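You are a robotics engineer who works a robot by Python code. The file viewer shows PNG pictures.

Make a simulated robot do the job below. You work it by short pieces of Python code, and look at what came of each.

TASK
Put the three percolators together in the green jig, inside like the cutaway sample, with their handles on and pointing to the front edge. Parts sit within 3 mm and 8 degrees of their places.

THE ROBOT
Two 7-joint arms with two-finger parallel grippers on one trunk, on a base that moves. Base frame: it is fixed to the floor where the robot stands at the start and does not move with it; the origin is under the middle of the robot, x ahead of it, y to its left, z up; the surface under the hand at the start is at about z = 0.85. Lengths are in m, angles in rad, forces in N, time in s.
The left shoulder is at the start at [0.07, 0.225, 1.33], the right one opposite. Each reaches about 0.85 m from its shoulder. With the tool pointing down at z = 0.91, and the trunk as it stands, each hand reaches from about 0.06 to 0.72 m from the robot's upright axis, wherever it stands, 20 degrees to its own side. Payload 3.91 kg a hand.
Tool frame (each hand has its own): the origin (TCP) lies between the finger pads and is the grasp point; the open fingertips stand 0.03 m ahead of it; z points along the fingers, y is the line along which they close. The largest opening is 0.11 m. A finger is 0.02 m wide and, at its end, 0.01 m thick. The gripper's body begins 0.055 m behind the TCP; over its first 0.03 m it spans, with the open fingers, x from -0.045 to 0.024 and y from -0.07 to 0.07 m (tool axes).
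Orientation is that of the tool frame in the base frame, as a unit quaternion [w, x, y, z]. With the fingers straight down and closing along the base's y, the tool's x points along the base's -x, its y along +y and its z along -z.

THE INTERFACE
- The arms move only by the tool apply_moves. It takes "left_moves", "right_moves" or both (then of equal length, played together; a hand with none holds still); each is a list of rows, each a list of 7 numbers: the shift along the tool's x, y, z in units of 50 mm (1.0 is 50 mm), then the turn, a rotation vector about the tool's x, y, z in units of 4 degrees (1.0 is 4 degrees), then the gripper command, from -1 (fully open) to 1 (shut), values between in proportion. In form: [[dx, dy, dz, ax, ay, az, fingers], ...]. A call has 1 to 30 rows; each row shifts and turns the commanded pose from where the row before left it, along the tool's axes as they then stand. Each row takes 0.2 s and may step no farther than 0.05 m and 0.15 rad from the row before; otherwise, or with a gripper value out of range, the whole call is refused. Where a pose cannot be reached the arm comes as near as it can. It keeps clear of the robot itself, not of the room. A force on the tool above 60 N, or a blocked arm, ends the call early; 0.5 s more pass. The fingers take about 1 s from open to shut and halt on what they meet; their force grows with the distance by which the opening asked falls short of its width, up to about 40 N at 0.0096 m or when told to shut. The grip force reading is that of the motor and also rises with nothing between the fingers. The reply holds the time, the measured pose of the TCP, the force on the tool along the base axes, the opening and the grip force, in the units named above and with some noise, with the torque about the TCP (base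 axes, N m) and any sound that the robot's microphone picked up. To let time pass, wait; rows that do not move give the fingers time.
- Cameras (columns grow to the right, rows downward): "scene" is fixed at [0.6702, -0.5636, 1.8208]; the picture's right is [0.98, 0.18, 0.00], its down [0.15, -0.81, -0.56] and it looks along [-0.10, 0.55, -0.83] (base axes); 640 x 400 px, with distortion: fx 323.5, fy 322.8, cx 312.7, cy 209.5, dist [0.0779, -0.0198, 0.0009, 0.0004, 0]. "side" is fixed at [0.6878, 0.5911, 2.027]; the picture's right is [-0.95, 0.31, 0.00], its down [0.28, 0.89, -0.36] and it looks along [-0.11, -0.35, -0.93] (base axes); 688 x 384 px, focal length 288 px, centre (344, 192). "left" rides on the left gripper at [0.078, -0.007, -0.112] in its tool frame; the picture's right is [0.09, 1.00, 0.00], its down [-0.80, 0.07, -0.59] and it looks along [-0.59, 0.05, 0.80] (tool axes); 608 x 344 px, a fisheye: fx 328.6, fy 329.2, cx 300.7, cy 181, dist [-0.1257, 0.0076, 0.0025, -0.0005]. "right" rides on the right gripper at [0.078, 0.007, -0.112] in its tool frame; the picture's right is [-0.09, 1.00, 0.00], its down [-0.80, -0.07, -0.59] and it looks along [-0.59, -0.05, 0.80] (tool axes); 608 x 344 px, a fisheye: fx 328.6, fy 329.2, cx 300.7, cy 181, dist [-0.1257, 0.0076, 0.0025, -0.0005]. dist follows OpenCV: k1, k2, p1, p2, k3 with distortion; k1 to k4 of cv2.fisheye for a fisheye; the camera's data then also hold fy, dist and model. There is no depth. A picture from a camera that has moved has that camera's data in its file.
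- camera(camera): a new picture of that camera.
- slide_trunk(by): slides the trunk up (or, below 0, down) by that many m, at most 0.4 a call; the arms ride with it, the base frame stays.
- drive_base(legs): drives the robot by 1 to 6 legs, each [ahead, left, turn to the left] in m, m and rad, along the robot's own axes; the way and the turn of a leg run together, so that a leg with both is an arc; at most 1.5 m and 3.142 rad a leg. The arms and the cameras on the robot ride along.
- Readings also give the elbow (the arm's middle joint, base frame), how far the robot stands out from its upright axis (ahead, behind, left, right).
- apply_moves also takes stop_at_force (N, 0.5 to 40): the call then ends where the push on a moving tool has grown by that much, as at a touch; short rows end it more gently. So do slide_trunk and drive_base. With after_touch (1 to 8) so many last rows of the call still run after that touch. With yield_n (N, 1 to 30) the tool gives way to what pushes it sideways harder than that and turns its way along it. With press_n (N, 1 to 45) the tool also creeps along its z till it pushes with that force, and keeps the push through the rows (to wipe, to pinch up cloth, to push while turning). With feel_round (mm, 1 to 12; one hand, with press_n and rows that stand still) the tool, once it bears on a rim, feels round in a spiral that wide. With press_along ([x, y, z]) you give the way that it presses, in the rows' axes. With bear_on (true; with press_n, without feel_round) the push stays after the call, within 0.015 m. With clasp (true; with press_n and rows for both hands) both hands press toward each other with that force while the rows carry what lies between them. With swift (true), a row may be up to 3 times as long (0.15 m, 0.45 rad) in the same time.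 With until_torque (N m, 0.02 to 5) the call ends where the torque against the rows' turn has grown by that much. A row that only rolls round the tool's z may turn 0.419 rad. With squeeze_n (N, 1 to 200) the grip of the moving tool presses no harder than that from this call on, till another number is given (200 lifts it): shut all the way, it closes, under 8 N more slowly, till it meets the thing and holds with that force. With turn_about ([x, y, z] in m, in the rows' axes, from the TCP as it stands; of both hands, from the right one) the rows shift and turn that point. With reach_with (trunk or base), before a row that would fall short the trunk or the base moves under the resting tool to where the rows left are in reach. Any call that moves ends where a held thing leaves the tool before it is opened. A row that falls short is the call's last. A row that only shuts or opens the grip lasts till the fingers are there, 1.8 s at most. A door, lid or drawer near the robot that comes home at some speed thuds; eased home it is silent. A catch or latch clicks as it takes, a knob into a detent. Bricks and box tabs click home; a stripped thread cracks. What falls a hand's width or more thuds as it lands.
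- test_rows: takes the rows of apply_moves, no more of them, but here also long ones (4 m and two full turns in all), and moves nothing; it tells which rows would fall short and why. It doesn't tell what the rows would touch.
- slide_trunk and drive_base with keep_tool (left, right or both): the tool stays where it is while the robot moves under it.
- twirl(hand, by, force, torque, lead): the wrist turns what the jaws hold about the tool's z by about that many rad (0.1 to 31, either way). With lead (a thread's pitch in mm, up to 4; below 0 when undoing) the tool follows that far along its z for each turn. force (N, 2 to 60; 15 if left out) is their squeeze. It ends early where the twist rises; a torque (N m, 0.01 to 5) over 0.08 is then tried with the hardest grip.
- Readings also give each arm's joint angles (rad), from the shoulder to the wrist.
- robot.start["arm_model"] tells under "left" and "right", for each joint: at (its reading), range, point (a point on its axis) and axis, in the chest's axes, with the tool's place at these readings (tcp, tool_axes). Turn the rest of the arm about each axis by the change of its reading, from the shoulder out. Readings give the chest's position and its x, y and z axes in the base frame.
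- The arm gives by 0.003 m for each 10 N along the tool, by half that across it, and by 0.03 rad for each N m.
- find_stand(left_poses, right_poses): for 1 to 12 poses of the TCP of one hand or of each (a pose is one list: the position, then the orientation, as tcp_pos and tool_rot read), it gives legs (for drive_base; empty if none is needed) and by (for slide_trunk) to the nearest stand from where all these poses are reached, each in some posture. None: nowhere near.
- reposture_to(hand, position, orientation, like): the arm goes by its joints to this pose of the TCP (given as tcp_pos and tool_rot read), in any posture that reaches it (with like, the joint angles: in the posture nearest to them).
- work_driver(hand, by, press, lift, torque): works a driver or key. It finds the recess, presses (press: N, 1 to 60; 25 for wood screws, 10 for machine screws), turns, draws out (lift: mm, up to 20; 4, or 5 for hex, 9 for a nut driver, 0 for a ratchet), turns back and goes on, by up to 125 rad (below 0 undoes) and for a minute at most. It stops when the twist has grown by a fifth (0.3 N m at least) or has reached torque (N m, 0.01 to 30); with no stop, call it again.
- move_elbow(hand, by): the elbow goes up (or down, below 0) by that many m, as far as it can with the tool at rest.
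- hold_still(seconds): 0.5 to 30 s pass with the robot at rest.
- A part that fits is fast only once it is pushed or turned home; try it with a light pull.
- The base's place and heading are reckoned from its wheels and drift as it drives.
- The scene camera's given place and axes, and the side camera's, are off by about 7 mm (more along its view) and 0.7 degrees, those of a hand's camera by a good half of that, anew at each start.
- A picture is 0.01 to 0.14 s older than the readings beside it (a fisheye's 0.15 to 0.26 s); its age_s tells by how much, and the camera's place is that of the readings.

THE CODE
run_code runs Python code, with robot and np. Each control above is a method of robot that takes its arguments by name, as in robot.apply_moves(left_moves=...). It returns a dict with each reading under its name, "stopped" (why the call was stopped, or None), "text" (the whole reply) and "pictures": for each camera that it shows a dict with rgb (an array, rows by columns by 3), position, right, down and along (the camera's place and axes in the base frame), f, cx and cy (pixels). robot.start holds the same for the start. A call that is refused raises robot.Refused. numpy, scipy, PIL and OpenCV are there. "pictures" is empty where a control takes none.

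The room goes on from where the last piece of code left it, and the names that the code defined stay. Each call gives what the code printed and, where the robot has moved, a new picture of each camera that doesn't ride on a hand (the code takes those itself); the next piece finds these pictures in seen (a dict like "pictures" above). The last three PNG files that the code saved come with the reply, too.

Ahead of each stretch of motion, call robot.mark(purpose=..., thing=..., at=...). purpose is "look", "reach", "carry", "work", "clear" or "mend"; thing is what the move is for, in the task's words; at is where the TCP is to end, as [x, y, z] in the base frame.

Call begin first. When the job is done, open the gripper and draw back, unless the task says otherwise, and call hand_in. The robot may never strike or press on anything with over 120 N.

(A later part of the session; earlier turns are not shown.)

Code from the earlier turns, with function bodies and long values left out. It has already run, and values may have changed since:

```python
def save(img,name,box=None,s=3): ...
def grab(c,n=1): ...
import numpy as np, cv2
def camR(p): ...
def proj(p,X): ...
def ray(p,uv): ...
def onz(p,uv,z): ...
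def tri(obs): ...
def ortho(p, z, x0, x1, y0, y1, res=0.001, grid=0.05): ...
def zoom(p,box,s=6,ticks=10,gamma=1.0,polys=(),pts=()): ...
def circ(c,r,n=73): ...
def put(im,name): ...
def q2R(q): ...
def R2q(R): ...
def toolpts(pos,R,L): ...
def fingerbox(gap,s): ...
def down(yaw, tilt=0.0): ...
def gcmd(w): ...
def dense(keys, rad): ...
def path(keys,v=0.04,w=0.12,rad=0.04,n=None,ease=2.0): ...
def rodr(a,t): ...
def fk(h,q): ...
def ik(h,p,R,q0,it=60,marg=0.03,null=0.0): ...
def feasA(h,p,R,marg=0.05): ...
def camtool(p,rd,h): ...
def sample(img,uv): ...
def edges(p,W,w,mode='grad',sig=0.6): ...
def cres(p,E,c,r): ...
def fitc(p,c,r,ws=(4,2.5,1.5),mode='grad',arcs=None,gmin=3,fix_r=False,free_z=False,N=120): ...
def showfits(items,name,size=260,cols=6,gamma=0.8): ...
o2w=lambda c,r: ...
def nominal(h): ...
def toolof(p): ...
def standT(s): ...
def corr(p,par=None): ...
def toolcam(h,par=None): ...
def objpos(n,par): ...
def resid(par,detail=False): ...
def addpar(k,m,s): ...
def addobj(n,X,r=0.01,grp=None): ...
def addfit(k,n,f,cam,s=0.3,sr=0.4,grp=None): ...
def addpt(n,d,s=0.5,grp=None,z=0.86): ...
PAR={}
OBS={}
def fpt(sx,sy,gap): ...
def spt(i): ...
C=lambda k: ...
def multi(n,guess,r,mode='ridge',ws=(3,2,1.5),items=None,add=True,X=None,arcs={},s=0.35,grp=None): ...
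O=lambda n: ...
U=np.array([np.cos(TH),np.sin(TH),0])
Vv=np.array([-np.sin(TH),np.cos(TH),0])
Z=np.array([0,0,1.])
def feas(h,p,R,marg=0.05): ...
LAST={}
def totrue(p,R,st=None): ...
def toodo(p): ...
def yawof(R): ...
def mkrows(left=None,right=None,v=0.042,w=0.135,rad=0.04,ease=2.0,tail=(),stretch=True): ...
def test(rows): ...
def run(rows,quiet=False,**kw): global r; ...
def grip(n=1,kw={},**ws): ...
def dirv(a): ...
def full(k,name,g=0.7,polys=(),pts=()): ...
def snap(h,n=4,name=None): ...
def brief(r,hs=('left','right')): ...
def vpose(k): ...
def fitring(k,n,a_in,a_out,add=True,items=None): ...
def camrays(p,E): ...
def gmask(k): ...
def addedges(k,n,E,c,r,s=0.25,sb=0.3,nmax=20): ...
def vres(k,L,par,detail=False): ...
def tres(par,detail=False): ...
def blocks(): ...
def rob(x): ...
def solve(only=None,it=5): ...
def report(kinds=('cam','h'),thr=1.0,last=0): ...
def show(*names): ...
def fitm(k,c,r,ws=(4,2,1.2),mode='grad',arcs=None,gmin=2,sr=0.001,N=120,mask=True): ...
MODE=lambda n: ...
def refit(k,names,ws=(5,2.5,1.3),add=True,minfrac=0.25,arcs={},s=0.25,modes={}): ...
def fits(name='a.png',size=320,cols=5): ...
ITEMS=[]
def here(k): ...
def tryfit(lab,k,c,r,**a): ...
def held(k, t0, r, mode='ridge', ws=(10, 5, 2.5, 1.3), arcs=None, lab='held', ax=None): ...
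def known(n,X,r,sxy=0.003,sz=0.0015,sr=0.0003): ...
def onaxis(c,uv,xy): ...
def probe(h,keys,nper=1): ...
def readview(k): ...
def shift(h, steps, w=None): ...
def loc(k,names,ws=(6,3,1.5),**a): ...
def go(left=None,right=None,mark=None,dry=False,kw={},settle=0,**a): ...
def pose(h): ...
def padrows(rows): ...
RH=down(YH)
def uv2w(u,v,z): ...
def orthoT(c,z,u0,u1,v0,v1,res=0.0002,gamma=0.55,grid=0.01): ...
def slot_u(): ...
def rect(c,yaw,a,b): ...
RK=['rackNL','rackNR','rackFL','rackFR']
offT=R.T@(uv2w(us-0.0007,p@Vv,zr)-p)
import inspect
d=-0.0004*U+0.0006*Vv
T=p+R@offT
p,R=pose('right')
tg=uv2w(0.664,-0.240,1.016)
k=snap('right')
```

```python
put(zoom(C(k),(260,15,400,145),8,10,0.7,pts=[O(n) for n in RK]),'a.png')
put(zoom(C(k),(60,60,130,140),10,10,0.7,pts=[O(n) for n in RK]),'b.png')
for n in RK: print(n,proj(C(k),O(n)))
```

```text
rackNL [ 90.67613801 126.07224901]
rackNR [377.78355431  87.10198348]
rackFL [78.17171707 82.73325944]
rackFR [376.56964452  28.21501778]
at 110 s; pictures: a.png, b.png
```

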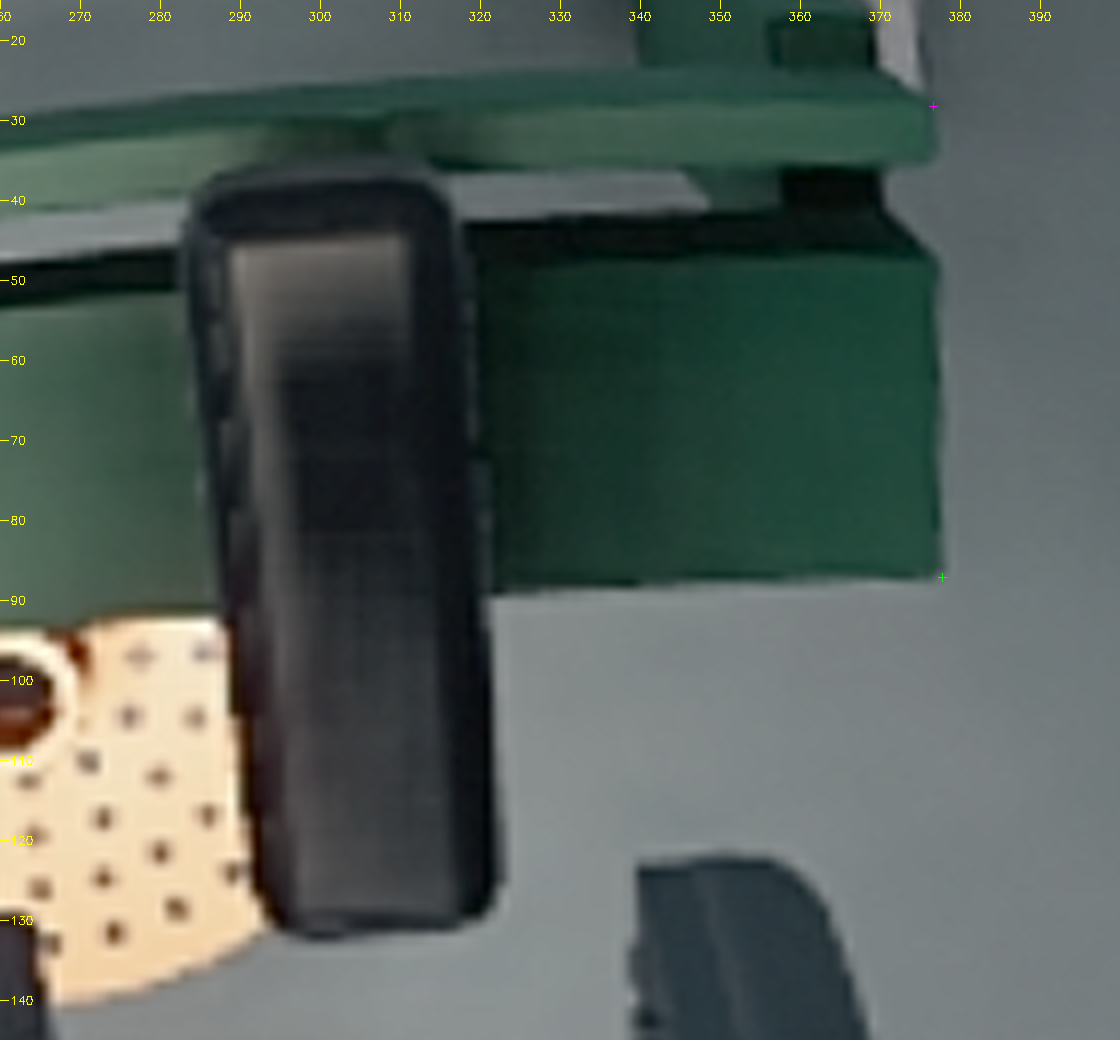

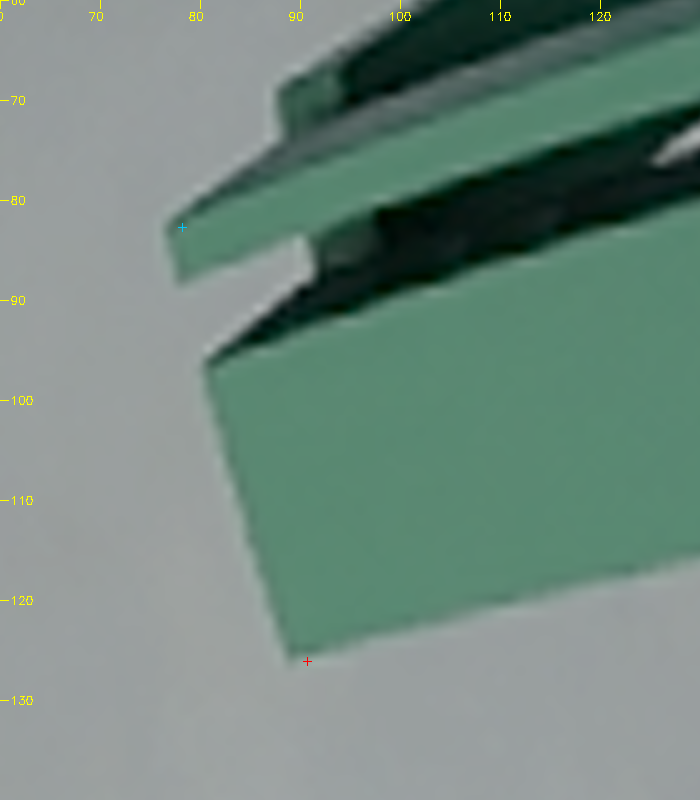

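```python
for n,uv in dict(rackNL=(88.8,126.0),rackNR=(378.0,86.9),rackFL=(76.5,82.3),rackFR=(377.0,28.0)).items(): addpt(n,{k:uv},0.5)
refit(k,['sprM']); ITEMS.clear()
solve(only=lambda q:q==('view',k)); print(PAR['view',k]*1000)
p,R=vpose(k); print(p,p@U,p@Vv,yawof(R))
for a,b in [((283.2,50),(318.3,47)),((288.5,95),(321.3,92)),((291.5,124),(322.8,122))]:
    A,B=onz(C(k),np.array([a,b]),0.966); print(A@U,A@Vv,B@Vv,(A+B)@Vv/2,(A-B)@Vv)
print([ (X@U,X@Vv) for X in onz(C(k),np.array([[307.5,131.8],[300,37.0],[299.6,44.6]]),0.969)], slot_u())
```

```text
R59 sprM [ 0.5821 -0.3248  0.8546] d [0.2 0.4] r 0.0428 0.16 0.23
chi2 6.1 n 8 par 6
[-0.55828418  0.06970498 -1.26648135  0.39024956 -0.22235442 -1.19970826]
[ 0.60166072 -0.36773388  1.01547719] 0.6635652871136114 -0.238547564427935 168.40353267712678
0.7040901611954464 -0.23283659510343052 -0.24967475344385573 -0.24125567427364314 0.016838158340425197
0.6797595532674172 -0.23299892019816307 -0.24951926913157488 -0.24125909466486897 0.016520348933411814
0.663117698884859 -0.23288298579591943 -0.24928646225673962 -0.2410847240263295 0.0164034764608202
[(np.float64(0.6593457738584196), np.float64(-0.2409395495217681)), (np.float64(0.7106807796981074), np.float64(-0.24148253036101616)), (np.float64(0.7068084618544637), np.float64(-0.2409604395483597))] (np.float64(0.7045745307703766), np.float64(0.9556257572600559))
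at 110 s; pictures: none, as the robot has not moved
```

```python
tg=uv2w(0.664,-0.2412,0.968)+here(k)
p,R=pose('right')
r=go(right=[(tg+0.022*Z,RH,0.03),(tg,RH,0.03)],mark=('reach','small handle'),v=0.02,rad=0.01,settle=1)
k=snap('right'); full(k,'a.png',0.8,pts=[O(n) for n in RK])
```

```text
rows 6 every row is in reach
t 111.5 stopped None
  right [ 0.6023 -0.3718  0.9684] yaw 168.3 z [ 0.006 -0.002 -1.   ] F [-0.2, 0.5, 0.3] M [0.01, 0.02, 0.01] gap 0.0294 0.0 q [1.62, 0.63, -2.14, 0.94, -1.13, 0.34, -0.99]
at 112 s; pictures: scene, side, a.png
```

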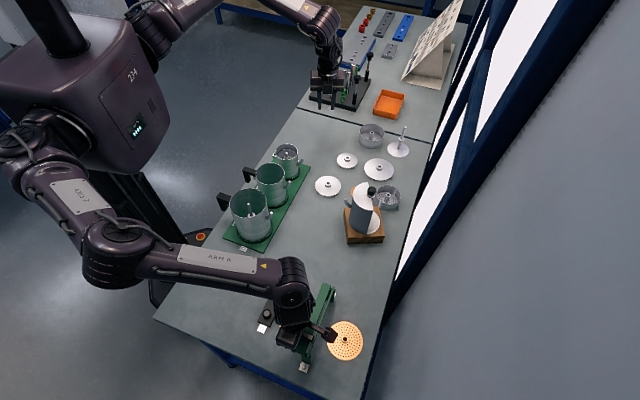

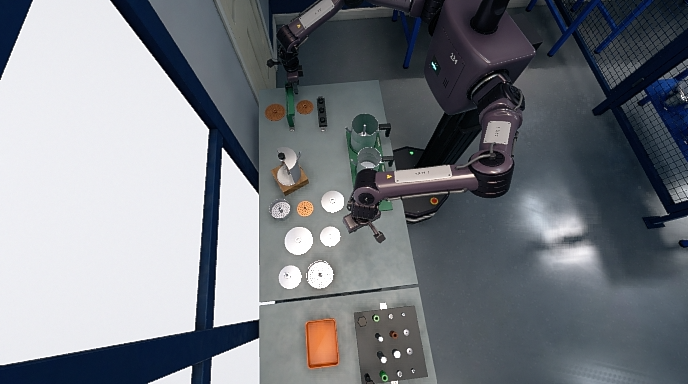

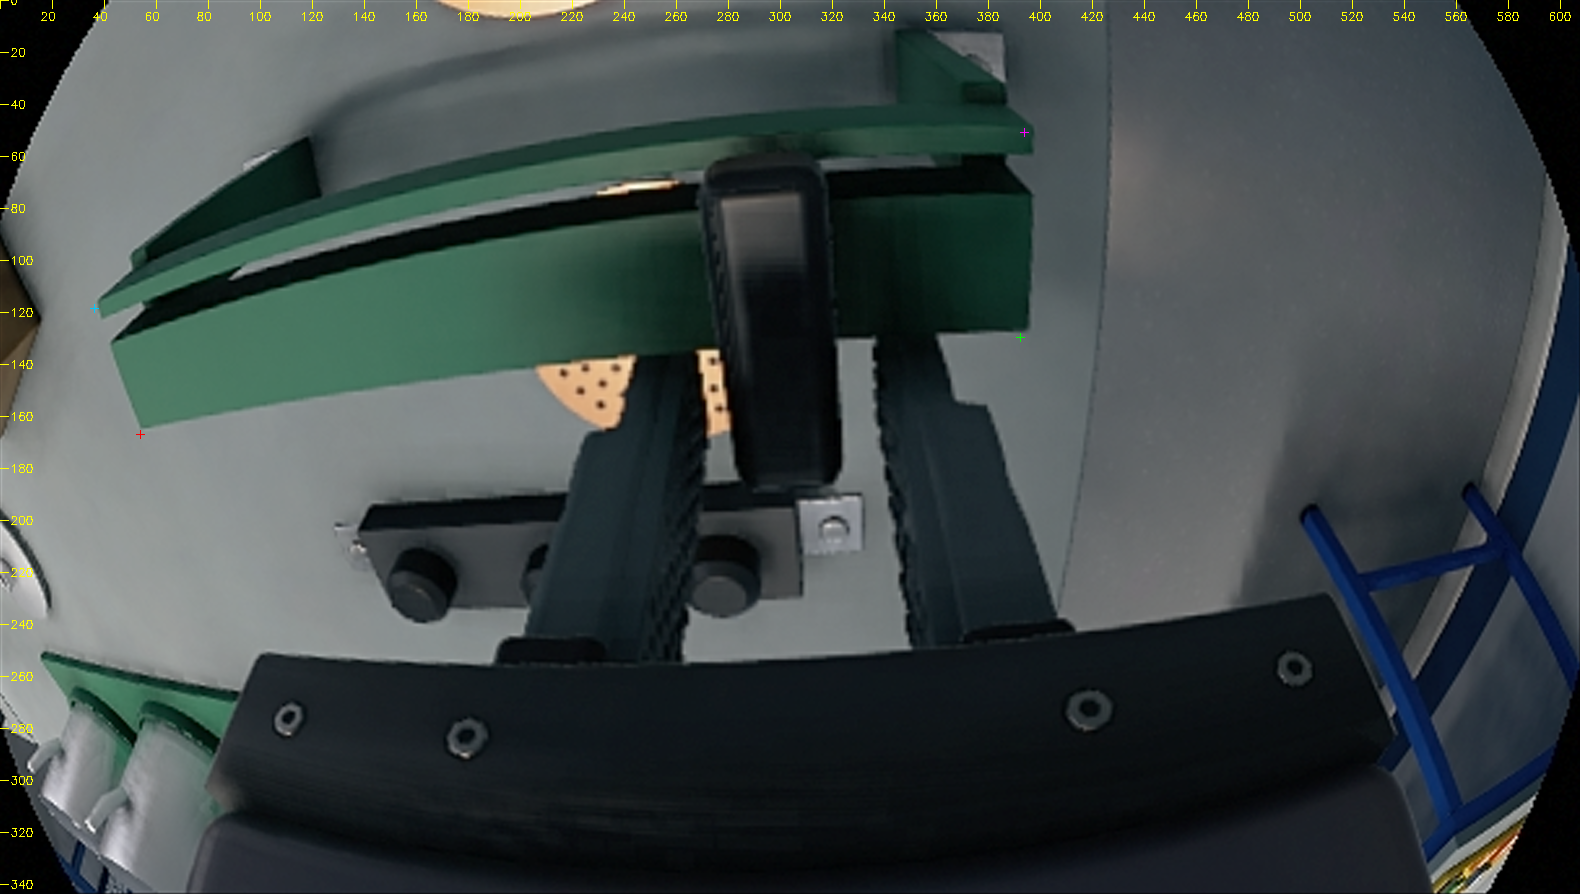

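```python
grip(right=0.0)
k=snap('right')
put(np.vstack([np.hstack([zoom(C(k),(25,105,75,175),8,10,0.7,pts=[O(n) for n in RK]),zoom(C(k),(365,35,415,105),8,10,0.7,pts=[O(n) for n in RK]),zoom(C(k),(365,85,415,155),8,10,0.7,pts=[O(n) for n in RK])])]),'a.png')
put(zoom(C(k),(250,45,350,200),6,10,0.6),'b.png')
for n in RK: print(n,proj(C(k),O(n)))
```

```text
t 112.5 stopped None
  right [ 0.6029 -0.3716  0.9691] yaw 168.3 z [ 0.004 -0.001 -1.   ] F [0.4, -0.2, 0.2] M [-0.02, 0.01, 0.03] gap 0.0167 40.2 q [1.62, 0.63, -2.15, 0.94, -1.13, 0.34, -0.99]
rackNL [ 54.88442227 166.86242828]
rackNR [392.87075932 129.91594933]
rackFL [ 37.33184733 118.38151357]
rackFR [394.49871265  51.59270544]
at 113 s; pictures: scene, side, a.png, b.png
```

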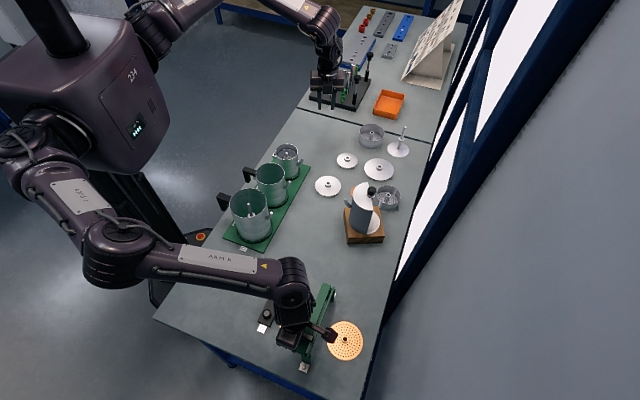

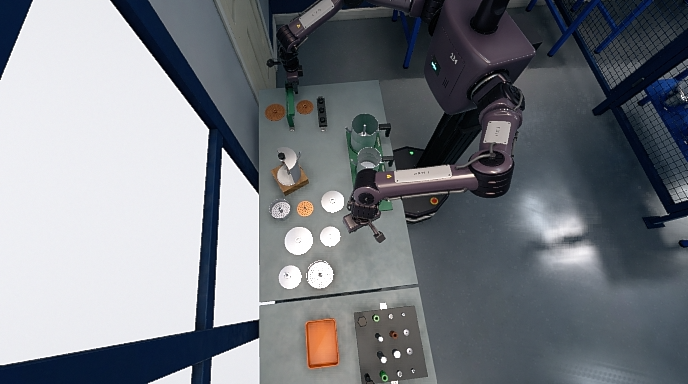

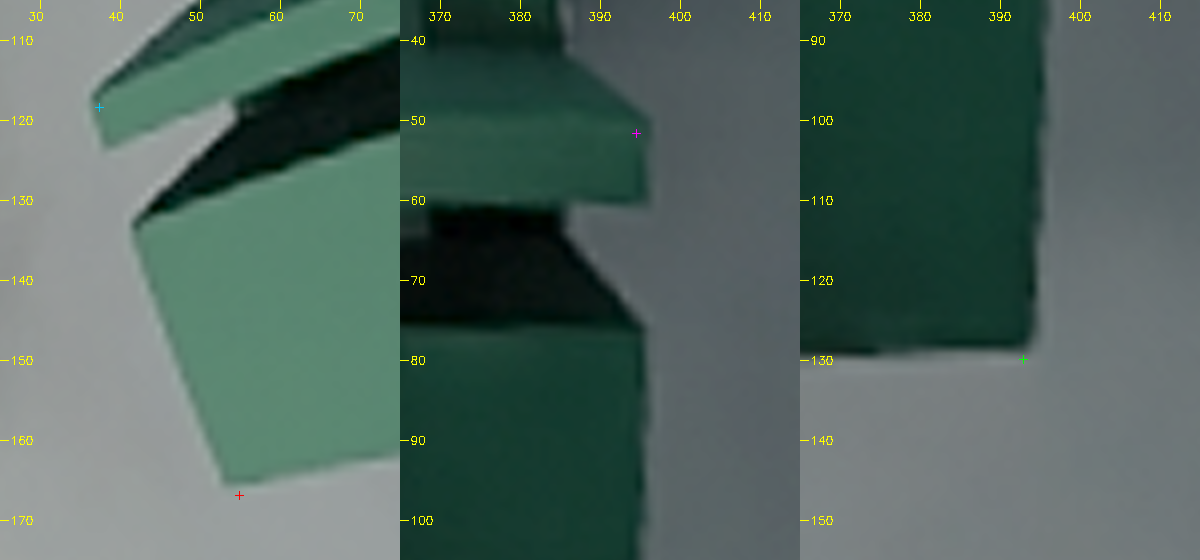

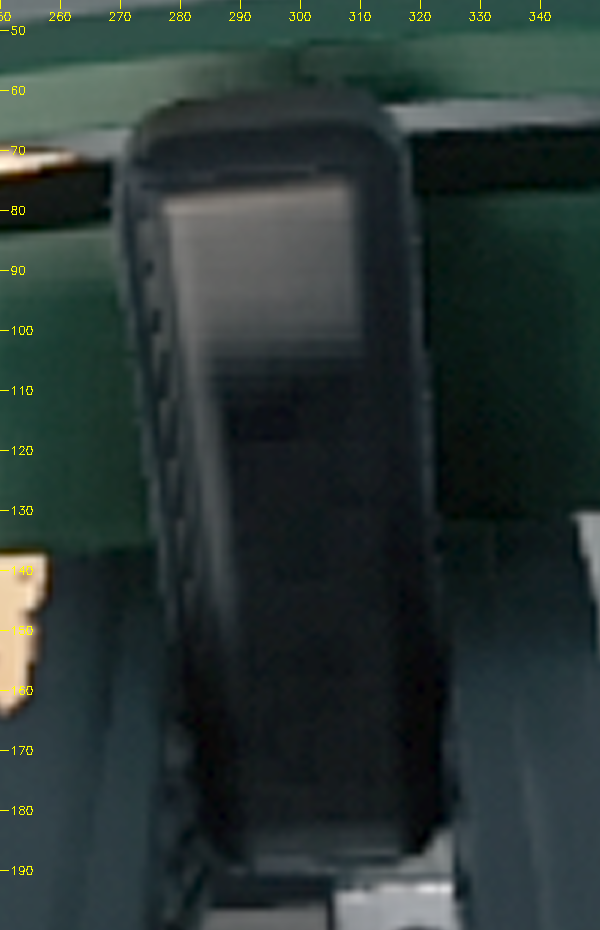

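```python
for n,uv in dict(rackNL=(53.2,165.8),rackNR=(394.2,128.6),rackFL=(36.2,117.3),rackFR=(396.2,49.8)).items(): addpt(n,{k:uv},0.5)
solve(only=lambda q:q==('view',k)); print(PAR['view',k]*1000)
p,R=vpose(k); print(p,p@U,p@Vv,yawof(R))
us,zr=slot_u(); offM=offT.copy()
offT=R.T@(uv2w(us-0.0007,p@Vv,zr)-p); print(offT,offM)
for a,b in [((269.5,80),(319,77)),((276.5,130),(322.5,127))]:
    A,B=onz(C(k),np.array([a,b]),0.966); print(A@U,A@Vv,B@Vv,(A+B)@Vv/2,(A-B)@Vv)
kS=k
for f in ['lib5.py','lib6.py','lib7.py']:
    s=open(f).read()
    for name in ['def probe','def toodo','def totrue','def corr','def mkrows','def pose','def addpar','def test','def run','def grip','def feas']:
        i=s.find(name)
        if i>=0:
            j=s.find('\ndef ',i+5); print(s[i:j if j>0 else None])
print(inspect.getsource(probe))
```

```text
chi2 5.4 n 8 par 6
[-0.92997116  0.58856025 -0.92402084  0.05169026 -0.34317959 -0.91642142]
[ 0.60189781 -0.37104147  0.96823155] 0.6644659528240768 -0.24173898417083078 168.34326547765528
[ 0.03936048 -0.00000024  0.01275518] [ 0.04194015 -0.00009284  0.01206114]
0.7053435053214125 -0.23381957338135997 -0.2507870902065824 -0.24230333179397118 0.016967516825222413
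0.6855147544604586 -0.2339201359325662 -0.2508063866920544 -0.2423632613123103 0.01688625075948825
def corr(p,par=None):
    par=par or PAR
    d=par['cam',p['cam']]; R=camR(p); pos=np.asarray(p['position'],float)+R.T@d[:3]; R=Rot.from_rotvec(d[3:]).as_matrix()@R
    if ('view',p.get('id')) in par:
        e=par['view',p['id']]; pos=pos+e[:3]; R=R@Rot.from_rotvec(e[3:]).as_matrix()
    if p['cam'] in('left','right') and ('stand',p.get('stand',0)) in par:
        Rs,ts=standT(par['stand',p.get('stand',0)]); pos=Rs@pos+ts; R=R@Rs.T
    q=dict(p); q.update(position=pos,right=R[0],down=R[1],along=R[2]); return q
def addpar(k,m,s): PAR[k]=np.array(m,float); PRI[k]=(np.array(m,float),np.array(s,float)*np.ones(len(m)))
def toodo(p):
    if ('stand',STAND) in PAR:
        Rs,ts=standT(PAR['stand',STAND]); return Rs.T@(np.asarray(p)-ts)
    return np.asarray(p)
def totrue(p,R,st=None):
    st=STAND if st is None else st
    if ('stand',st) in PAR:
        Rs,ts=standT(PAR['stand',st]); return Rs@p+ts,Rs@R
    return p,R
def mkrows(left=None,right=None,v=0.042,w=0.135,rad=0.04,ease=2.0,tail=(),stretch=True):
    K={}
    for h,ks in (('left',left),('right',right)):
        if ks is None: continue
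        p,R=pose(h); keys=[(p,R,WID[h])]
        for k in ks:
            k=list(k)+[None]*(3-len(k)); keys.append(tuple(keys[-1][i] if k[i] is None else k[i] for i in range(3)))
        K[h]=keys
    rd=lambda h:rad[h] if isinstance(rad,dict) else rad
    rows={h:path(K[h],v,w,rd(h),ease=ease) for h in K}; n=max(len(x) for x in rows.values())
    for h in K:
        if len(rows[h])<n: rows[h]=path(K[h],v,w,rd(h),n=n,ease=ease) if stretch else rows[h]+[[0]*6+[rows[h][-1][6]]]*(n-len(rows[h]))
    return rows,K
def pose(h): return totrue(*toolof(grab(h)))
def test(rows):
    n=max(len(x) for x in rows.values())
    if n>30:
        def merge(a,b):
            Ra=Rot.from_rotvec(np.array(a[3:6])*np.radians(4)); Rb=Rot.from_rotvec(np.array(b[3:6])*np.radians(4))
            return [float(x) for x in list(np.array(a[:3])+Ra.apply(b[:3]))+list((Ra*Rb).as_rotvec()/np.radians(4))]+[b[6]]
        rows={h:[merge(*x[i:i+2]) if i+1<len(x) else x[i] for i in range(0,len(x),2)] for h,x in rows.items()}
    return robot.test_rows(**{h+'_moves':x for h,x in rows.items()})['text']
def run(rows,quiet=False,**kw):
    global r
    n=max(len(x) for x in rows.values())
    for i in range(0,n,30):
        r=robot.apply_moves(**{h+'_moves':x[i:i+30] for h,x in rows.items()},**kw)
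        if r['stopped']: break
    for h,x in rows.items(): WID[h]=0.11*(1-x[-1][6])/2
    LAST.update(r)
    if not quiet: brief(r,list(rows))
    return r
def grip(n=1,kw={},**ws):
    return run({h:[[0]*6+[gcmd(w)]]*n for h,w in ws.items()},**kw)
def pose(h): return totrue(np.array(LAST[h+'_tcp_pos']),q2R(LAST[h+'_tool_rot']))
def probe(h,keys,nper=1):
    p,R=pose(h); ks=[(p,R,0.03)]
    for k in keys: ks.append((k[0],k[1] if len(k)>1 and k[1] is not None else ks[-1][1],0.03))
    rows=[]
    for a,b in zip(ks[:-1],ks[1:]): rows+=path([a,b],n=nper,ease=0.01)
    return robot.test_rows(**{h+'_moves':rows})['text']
at 113 s; pictures: none, as the robot has not moved
```

```python
p,R=pose('right')
print(O('lugSj')@U,O('lugSj')@Vv)
for x,y in [(0.29,0.139),(0.29,0.155),(0.30,0.155),(0.27,0.13),(0.25,0.12)]:
    t=probe('right',[(p+0.06*Z,R),(np.array([0.45,-0.15,1.12]),down(174)),(np.array([x,y,1.09]),down(180)),(np.array([x,y,0.945]),down(180))],3)
    print(x,y,t[:300])
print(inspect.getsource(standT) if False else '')
s=open('lib5.py').read(); i=s.find('def standT'); print(s[i:i+400])
```

```text
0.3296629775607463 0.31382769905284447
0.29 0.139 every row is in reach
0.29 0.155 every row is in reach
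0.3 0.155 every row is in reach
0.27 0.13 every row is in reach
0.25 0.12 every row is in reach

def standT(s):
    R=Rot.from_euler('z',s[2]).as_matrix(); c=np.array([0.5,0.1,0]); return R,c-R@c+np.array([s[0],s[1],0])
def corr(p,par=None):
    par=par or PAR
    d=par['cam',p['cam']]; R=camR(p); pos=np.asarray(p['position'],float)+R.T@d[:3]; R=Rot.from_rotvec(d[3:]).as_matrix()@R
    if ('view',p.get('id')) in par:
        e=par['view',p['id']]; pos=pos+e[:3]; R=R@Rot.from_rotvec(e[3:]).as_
at 113 s; pictures: scene, side
```

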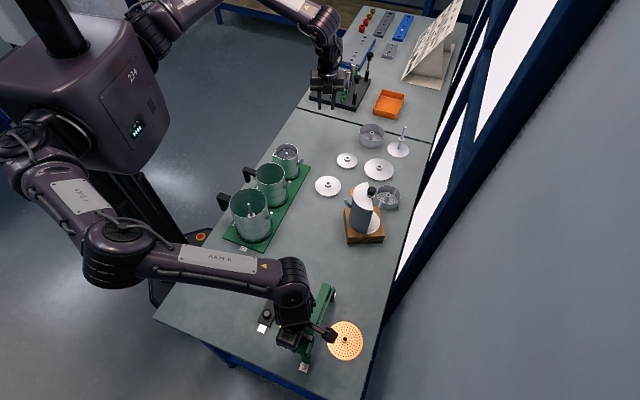

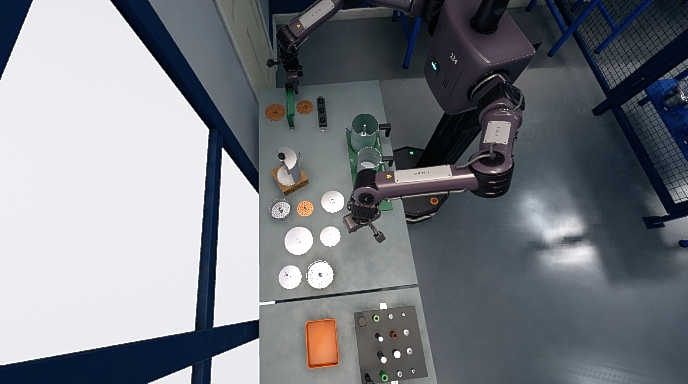

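```python
p,R=pose('right')
fin=O('lugSj')-0.0394*U+0.0128*Z
rows,K=mkrows(right=[(p+0.06*Z,RH,0.0),(p+np.array([-0.05,0.06,0.15]),RH),(np.array([0.35,0.02,1.12]),down(177)),(np.array([0.29,0.152,1.085]),down(180))],rad=[0.02,0.06,0.06])
print(len(rows['right']),test(rows))
robot.mark(purpose='carry',thing='small handle',at=[float(x) for x in fin])
r=run(rows)
if not r['stopped'] and r['right_finger_gap']>0.015:
    th=np.radians(-11.66); D=0.162*Vv[:2]; c,s=np.cos(-th/2),np.sin(-th/2)
    a,l=np.array([[c,-s],[s,c]])@D
    r=robot.drive_base(legs=[[float(a),float(l),float(th)]]); LAST.update(r); brief(r); print(r['robot x, y, heading'] if 'robot x, y, heading' in r else r['text'])
    STAND=1; addpar(('stand',1),[0,0,0],[0.01,0.01,0.02])
    k=snap('right'); k2=snap('left')
    full(k,'a.png',0.8,polys=[circ(O(n),PAR['obj',n][3]) for n in ['potSj','potMj','potLj']])
    full(k2,'b.png',0.8,polys=[circ(O(n),PAR['obj',n][3]) for n in ['lidS','lidM','lidL','sprS']])
```

```text
19 every row is in reach
t 117.3 stopped None
  right [0.2883 0.1511 1.0872] yaw 180.0 z [-0.006  0.005 -1.   ] F [-0.2, 0.1, -0.3] M [-0.04, -0.01, -0.05] gap 0.0167 39.9 q [1.97, -0.27, -1.77, 1.74, -1.19, 0.32, 0.46]
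t 119.4 stopped None
  left [0.6485 0.4196 1.0891] yaw -91.6 z [-0.001 -0.001 -1.   ] F [0.1, -0.1, -0.8] M [0.01, -0.01, 0.04] gap 0.0347 0.1 q [2.05, 0.81, -2.31, 1.36, -1.26, 0.39, 0.66]
  right [0.3458 0.2493 1.0865] yaw 168.5 z [-0.004 -0.001 -1.   ] F [-1.3, 0.8, -0.8] M [-0.03, -0.01, 0.01] gap 0.0167 40.1 q [1.97, -0.28, -1.77, 1.73, -1.2, 0.33, 0.46]
[0.0326, 0.16, -0.198]
at 119 s; pictures: scene, side, a.png, b.png
```

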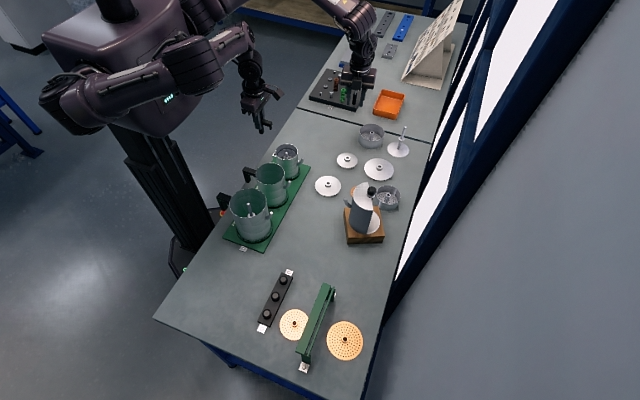

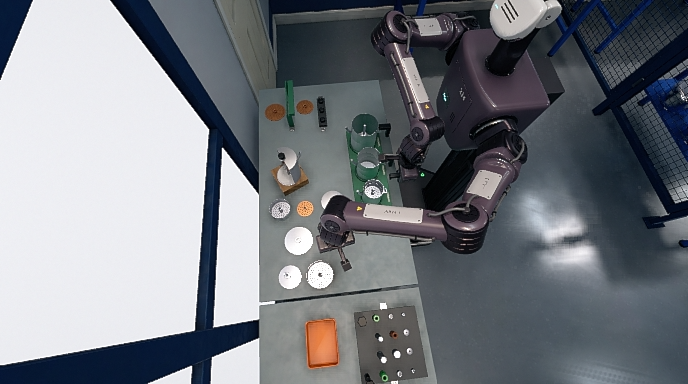

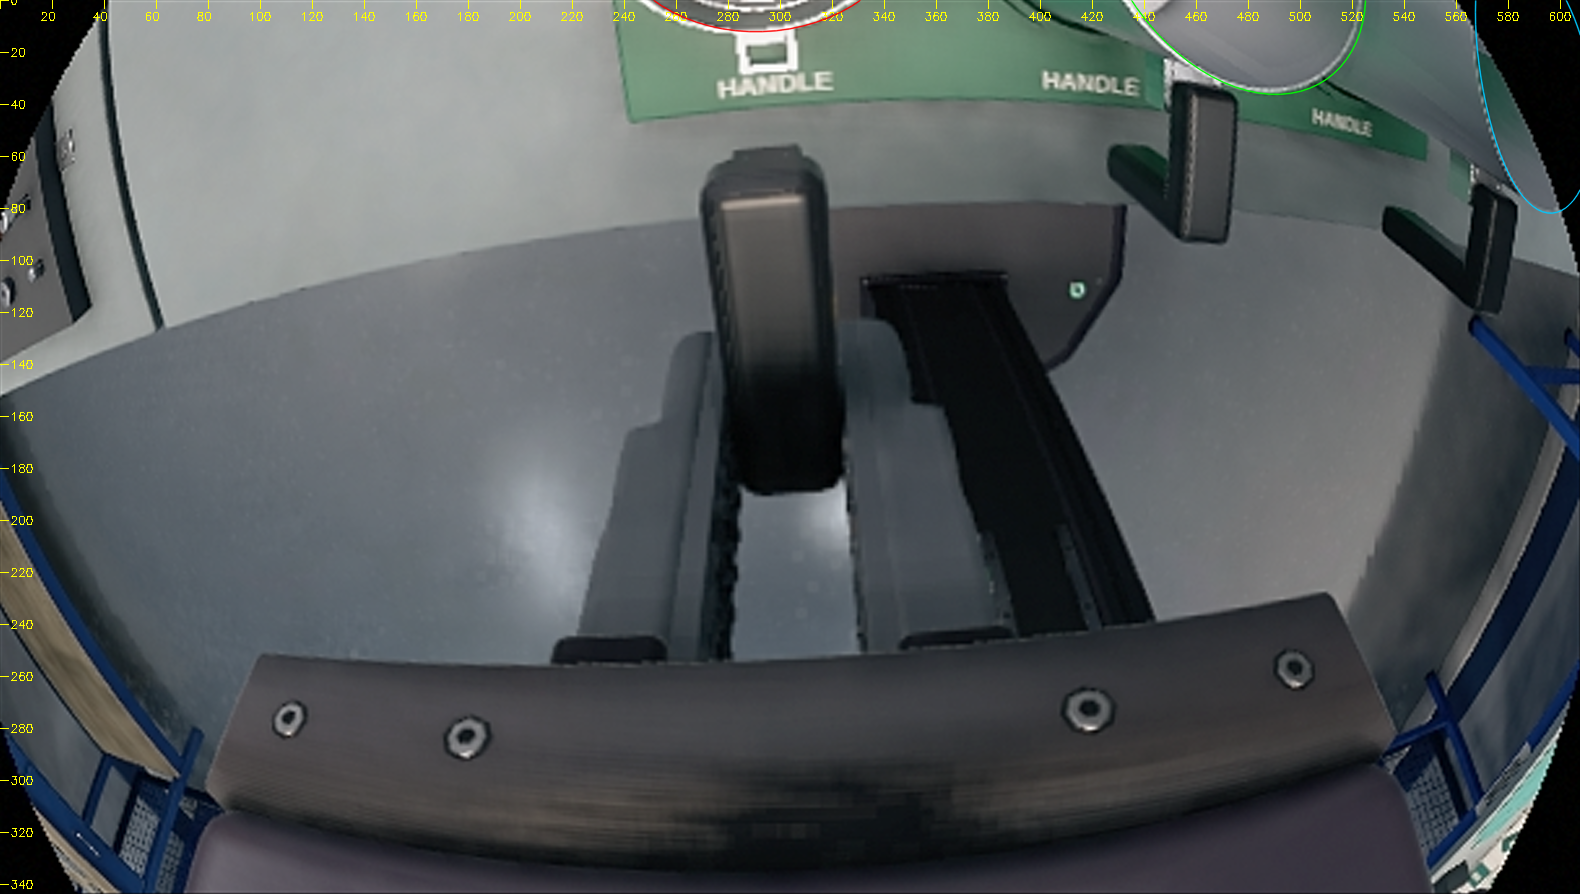

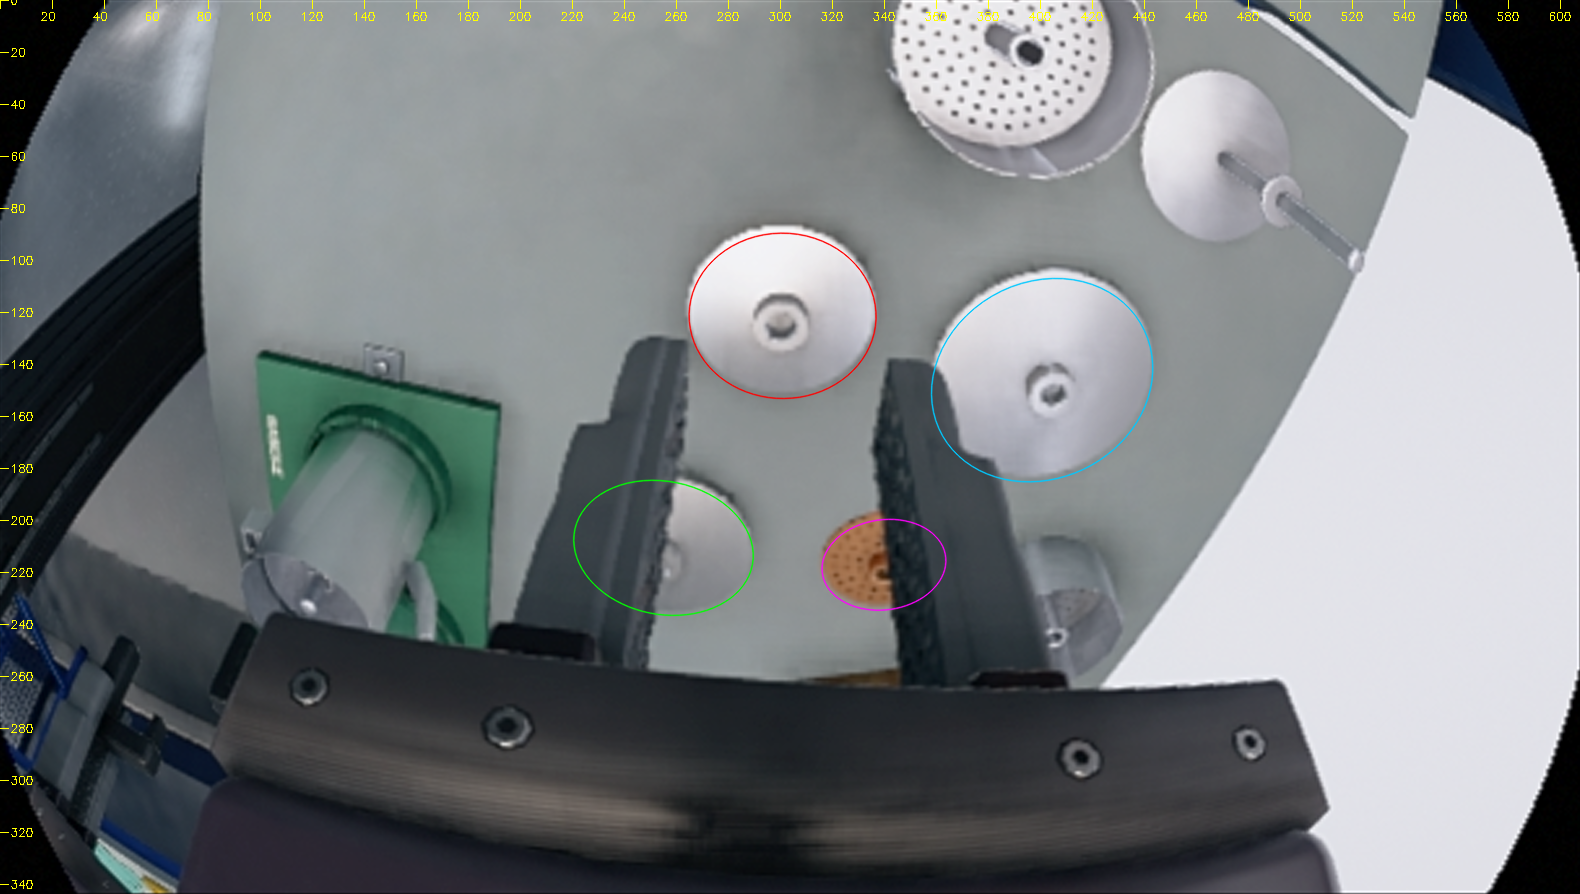

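```python
def far(k,n,half=95):
    d=O(n)-C(k)['position']; a=np.degrees(np.arctan2(d[1],d[0]))%360; return [(a-half,a+half)]
def farm(k,names,half=95): return {n:far(k,n,half) for n in names if n.startswith('lid')}
refit(k,['potSj','potMj','potLj'],minfrac=0.1)
N=['lidS','lidM','lidL','sprS','stemM']
refit(k2,N,arcs=farm(k2,N),minfrac=0.15)
solve(only=lambda q:q in[('stand',1),('view',k),('view',k2)]); ITEMS.clear()
refit(k,['potSj','potMj','potLj'],minfrac=0.1,ws=(2.5,1.3))
refit(k2,N,arcs=farm(k2,N),minfrac=0.15,ws=(2.5,1.3))
solve(only=lambda q:q in[('stand',1),('view',k),('view',k2)])
print(PAR['stand',1]*1000,PAR['view',k]*1000,PAR['view',k2]*1000); fits()
p,R=vpose(k); T=p+R@offT; print(p,pose('right')[0],yawof(R),(O('lugSj')-T)@U,(O('lugSj')-T)@Vv)
print([q[1] for q in PAR if q[0]=='obj'])
```

```text
R62 potSj [0.4367 0.2323 0.9721] d [0.6 2.4] r 0.0396 0.2 0.21
   R62 potMj [0.4113 0.105  0.9922] d [1.3 2.3] r 0.0476 0.11 0.35
   potLj none
   L63 lidS [0.6519 0.3372 0.8612] d [-0.7  3.3] r 0.0409 0.15 0.47
   lidM none
   L63 lidL [0.779  0.3146 0.8612] d [-1.6  3.8] r 0.0569 0.13 0.32
   L63 sprS [0.7195 0.1887 0.8546] d [0.1 4.2] r 0.0352 0.13 0.43
   L63 stemM [0.848  0.4418 0.8541] d [-2.   3.2] r 0.0438 0.11 0.91
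chi2 15.6 n 120 par 15
   R62 potSj [0.436  0.23   0.9721] d [-0.1  0.1] r 0.0396 0.19 0.21
   R62 potMj [0.4101 0.1026 0.9922] d [ 0.1 -0. ] r 0.0476 0.1 0.35
   R62 potLj [ 0.3816 -0.0391  1.0122] d [ 0.8 -0. ] r 0.0555 0.28 0.12
   L63 lidS [0.6526 0.334  0.8612] d [0.1 0.1] r 0.041 0.15 0.47
   lidM none
   L63 lidL [0.7805 0.3109 0.8612] d [-0.1  0.1] r 0.057 0.13 0.32
   L63 sprS [0.7201 0.1847 0.8546] d [0.7 0.2] r 0.0353 0.12 0.43
   L63 stemM [0.85   0.4385 0.8541] d [-0.  -0.1] r 0.044 0.12 0.92
chi2 23.2 n 135 par 15
[-0.9097256  -2.00460911 -4.15314086] [-0.28335044 -0.43526183  0.25590814  0.44651881 -0.02914782  0.74689236] [ 0.27758148  0.42240829  1.3906486   0.37685289  0.83214115 -0.65169903]
[0.34528458 0.2474831  1.08671414] [0.34555689 0.2479087  1.08646556] 168.2501523757443 0.0022058868952265437 0.0017577643086899165
['stemM', 'lidL', 'lidS', 'lidM', 'sprL', 'stemS', 'stemL', 'sprS', 'sprM', 'jigFR', 'jigFL', 'jigBL', 'spoutL', 'tubeS', 'potL', 'potM', 'potS', 'ringS', 'ringM', 'ringL', 'lugS', 'spoutS', 'lugM', 'spoutM', 'knob1', 'knob2', 'knob3', 'topS', 'topL', 'lugL', 'jigBR', 'potLj', 'potSj', 'lugSj', 'potMj', 'lugMj', 'lugLj', 'rackNL', 'rackNR', 'rackFL', 'rackFR']
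at 119 s; pictures: a.png
```

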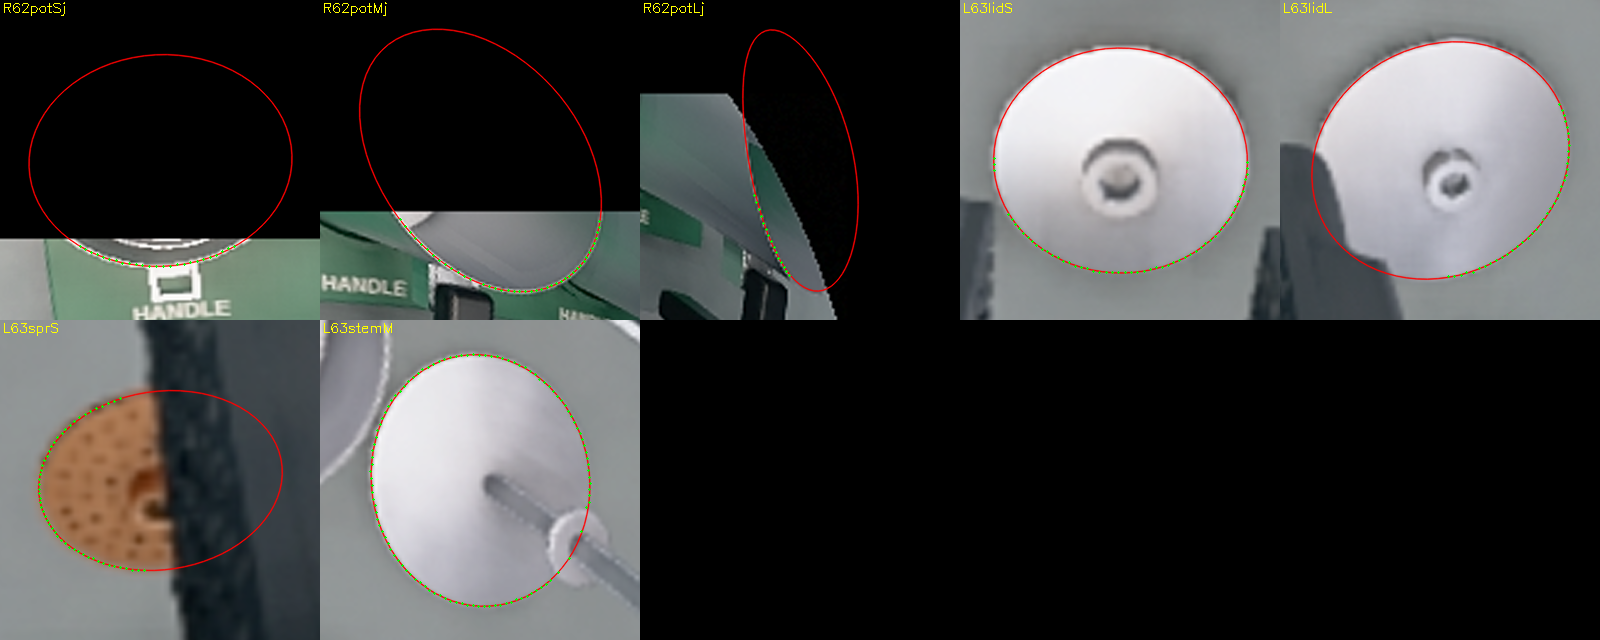

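```python
RS=down(168.0)
fin=O('lugSj')-RS@offT
tg=fin+here(k)+0.021*Z
r=go(right=[(tg+0.04*Z-0.002*U,RS),(tg-0.0005*U,RS)],mark=('carry','small handle'),v=0.03,rad=0.02,settle=2)
k=snap('right')
def tong(k,lug,names):
    p,R=loc(k,names,minfrac=0.1); T=p+R@offT; d=O(lug)-T
    print(k,'tcp',p,'d to lug u,v,z',round(d@U,4),round(d@Vv,4),round(d[2],4),'zaxis',R[:,2]); return d
d=tong(k,'lugSj',['potSj','potMj'])
put(zoom(C(k),(220,10,380,110),8,10,0.7,pts=[O('lugSj')]),'a.png')
```

```text
rows 8 every row is in reach
t 121.1 stopped None
  right [0.3457 0.2478 0.9712] yaw 167.8 z [ 0.004 -0.001 -1.   ] F [-0.4, -0.1, 0.1] M [-0.01, 0.03, 0.0] gap 0.0167 40.1 q [1.69, -0.36, -1.99, 1.6, -1.11, 0.1, 0.4]
   R64 potSj [0.435  0.2288 0.9721] d [-1.1 -1.1] r 0.0398 0.25 0.35
   R64 potMj [0.4085 0.1004 0.9922] d [-1.5 -2.3] r 0.0478 0.13 0.24
chi2 12.0 n 40 par 6
  view R64 [ 1.   1.1 -0.8 -0.9  0.4 -0.7]
R64 tcp [0.34672795 0.2489255  0.97038864] d to lug u,v,z 0.001 0.0003 -0.0208 zaxis [ 0.00388462  0.00033674 -0.9999924 ]
at 121 s; pictures: scene, side, a.png
```

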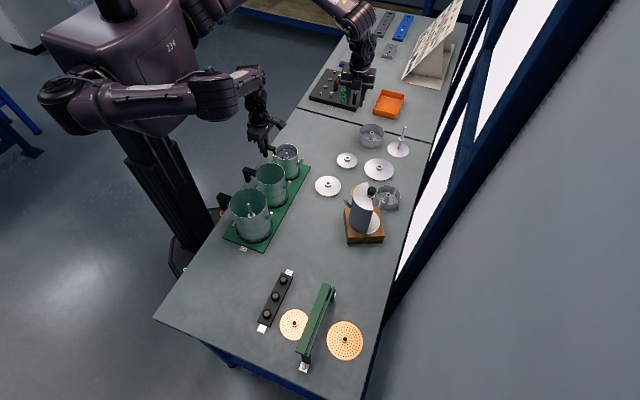

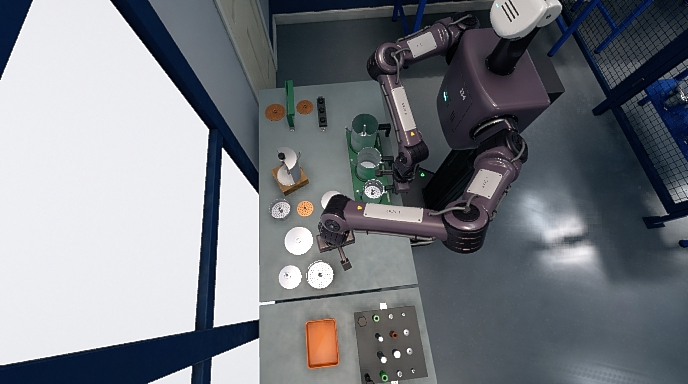

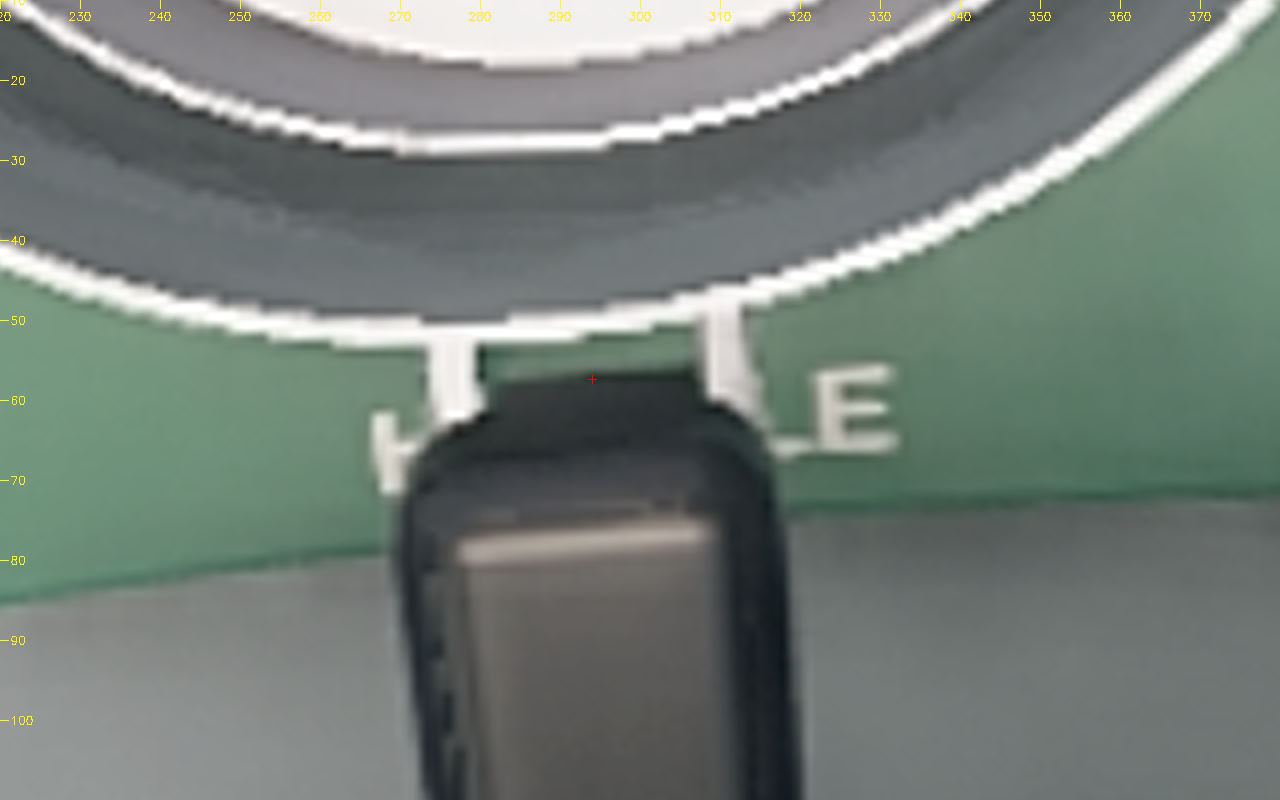

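```python
dd=0.0004*U+0.0003*Vv
robot.mark(purpose='carry',thing='small handle',at=[float(x) for x in toodo(fin)])
r=run({'right':shift('right',[dd-0.002*Z]+[(0,0,-0.0025)]*9)},stop_at_force=6)
k=snap('right'); d=tong(k,'lugSj',['potSj','potMj']); full(k,'a.png')
```

```text
t 123.8 stopped stopped in row 10 (right hand): the force on the tool changed by as much as was asked; the commanded pose now lies on the row's line, as far along as the tool got
  right [0.3481 0.2482 0.9513] yaw 167.8 z [-0.001  0.001 -1.   ] F [-0.6, -0.2, 1.3] M [0.02, 0.1, 0.04] gap 0.0167 39.6 q [1.61, -0.35, -1.98, 1.56, -1.15, 0.04, 0.35]
  > heard: snap
  > stopped in row 10 (right hand): the force on the tool changed by as much as was asked; the commanded pose now lies on the row's line, as far along as the tool got
   R65 potSj [0.4367 0.2287 0.9721] d [ 0.5 -1.2] r 0.0396 0.25 0.33
   potMj none
chi2 6.1 n 20 par 6
  view R65 [-0.4  1.   0.3 -0.3 -0.2 -0.1]
R65 tcp [0.34766247 0.24925702 0.95168043] d to lug u,v,z 0.0002 -0.0002 -0.0018 zaxis [-0.00146438  0.00087926 -0.99999854]
at 124 s; pictures: scene, side, a.png
```

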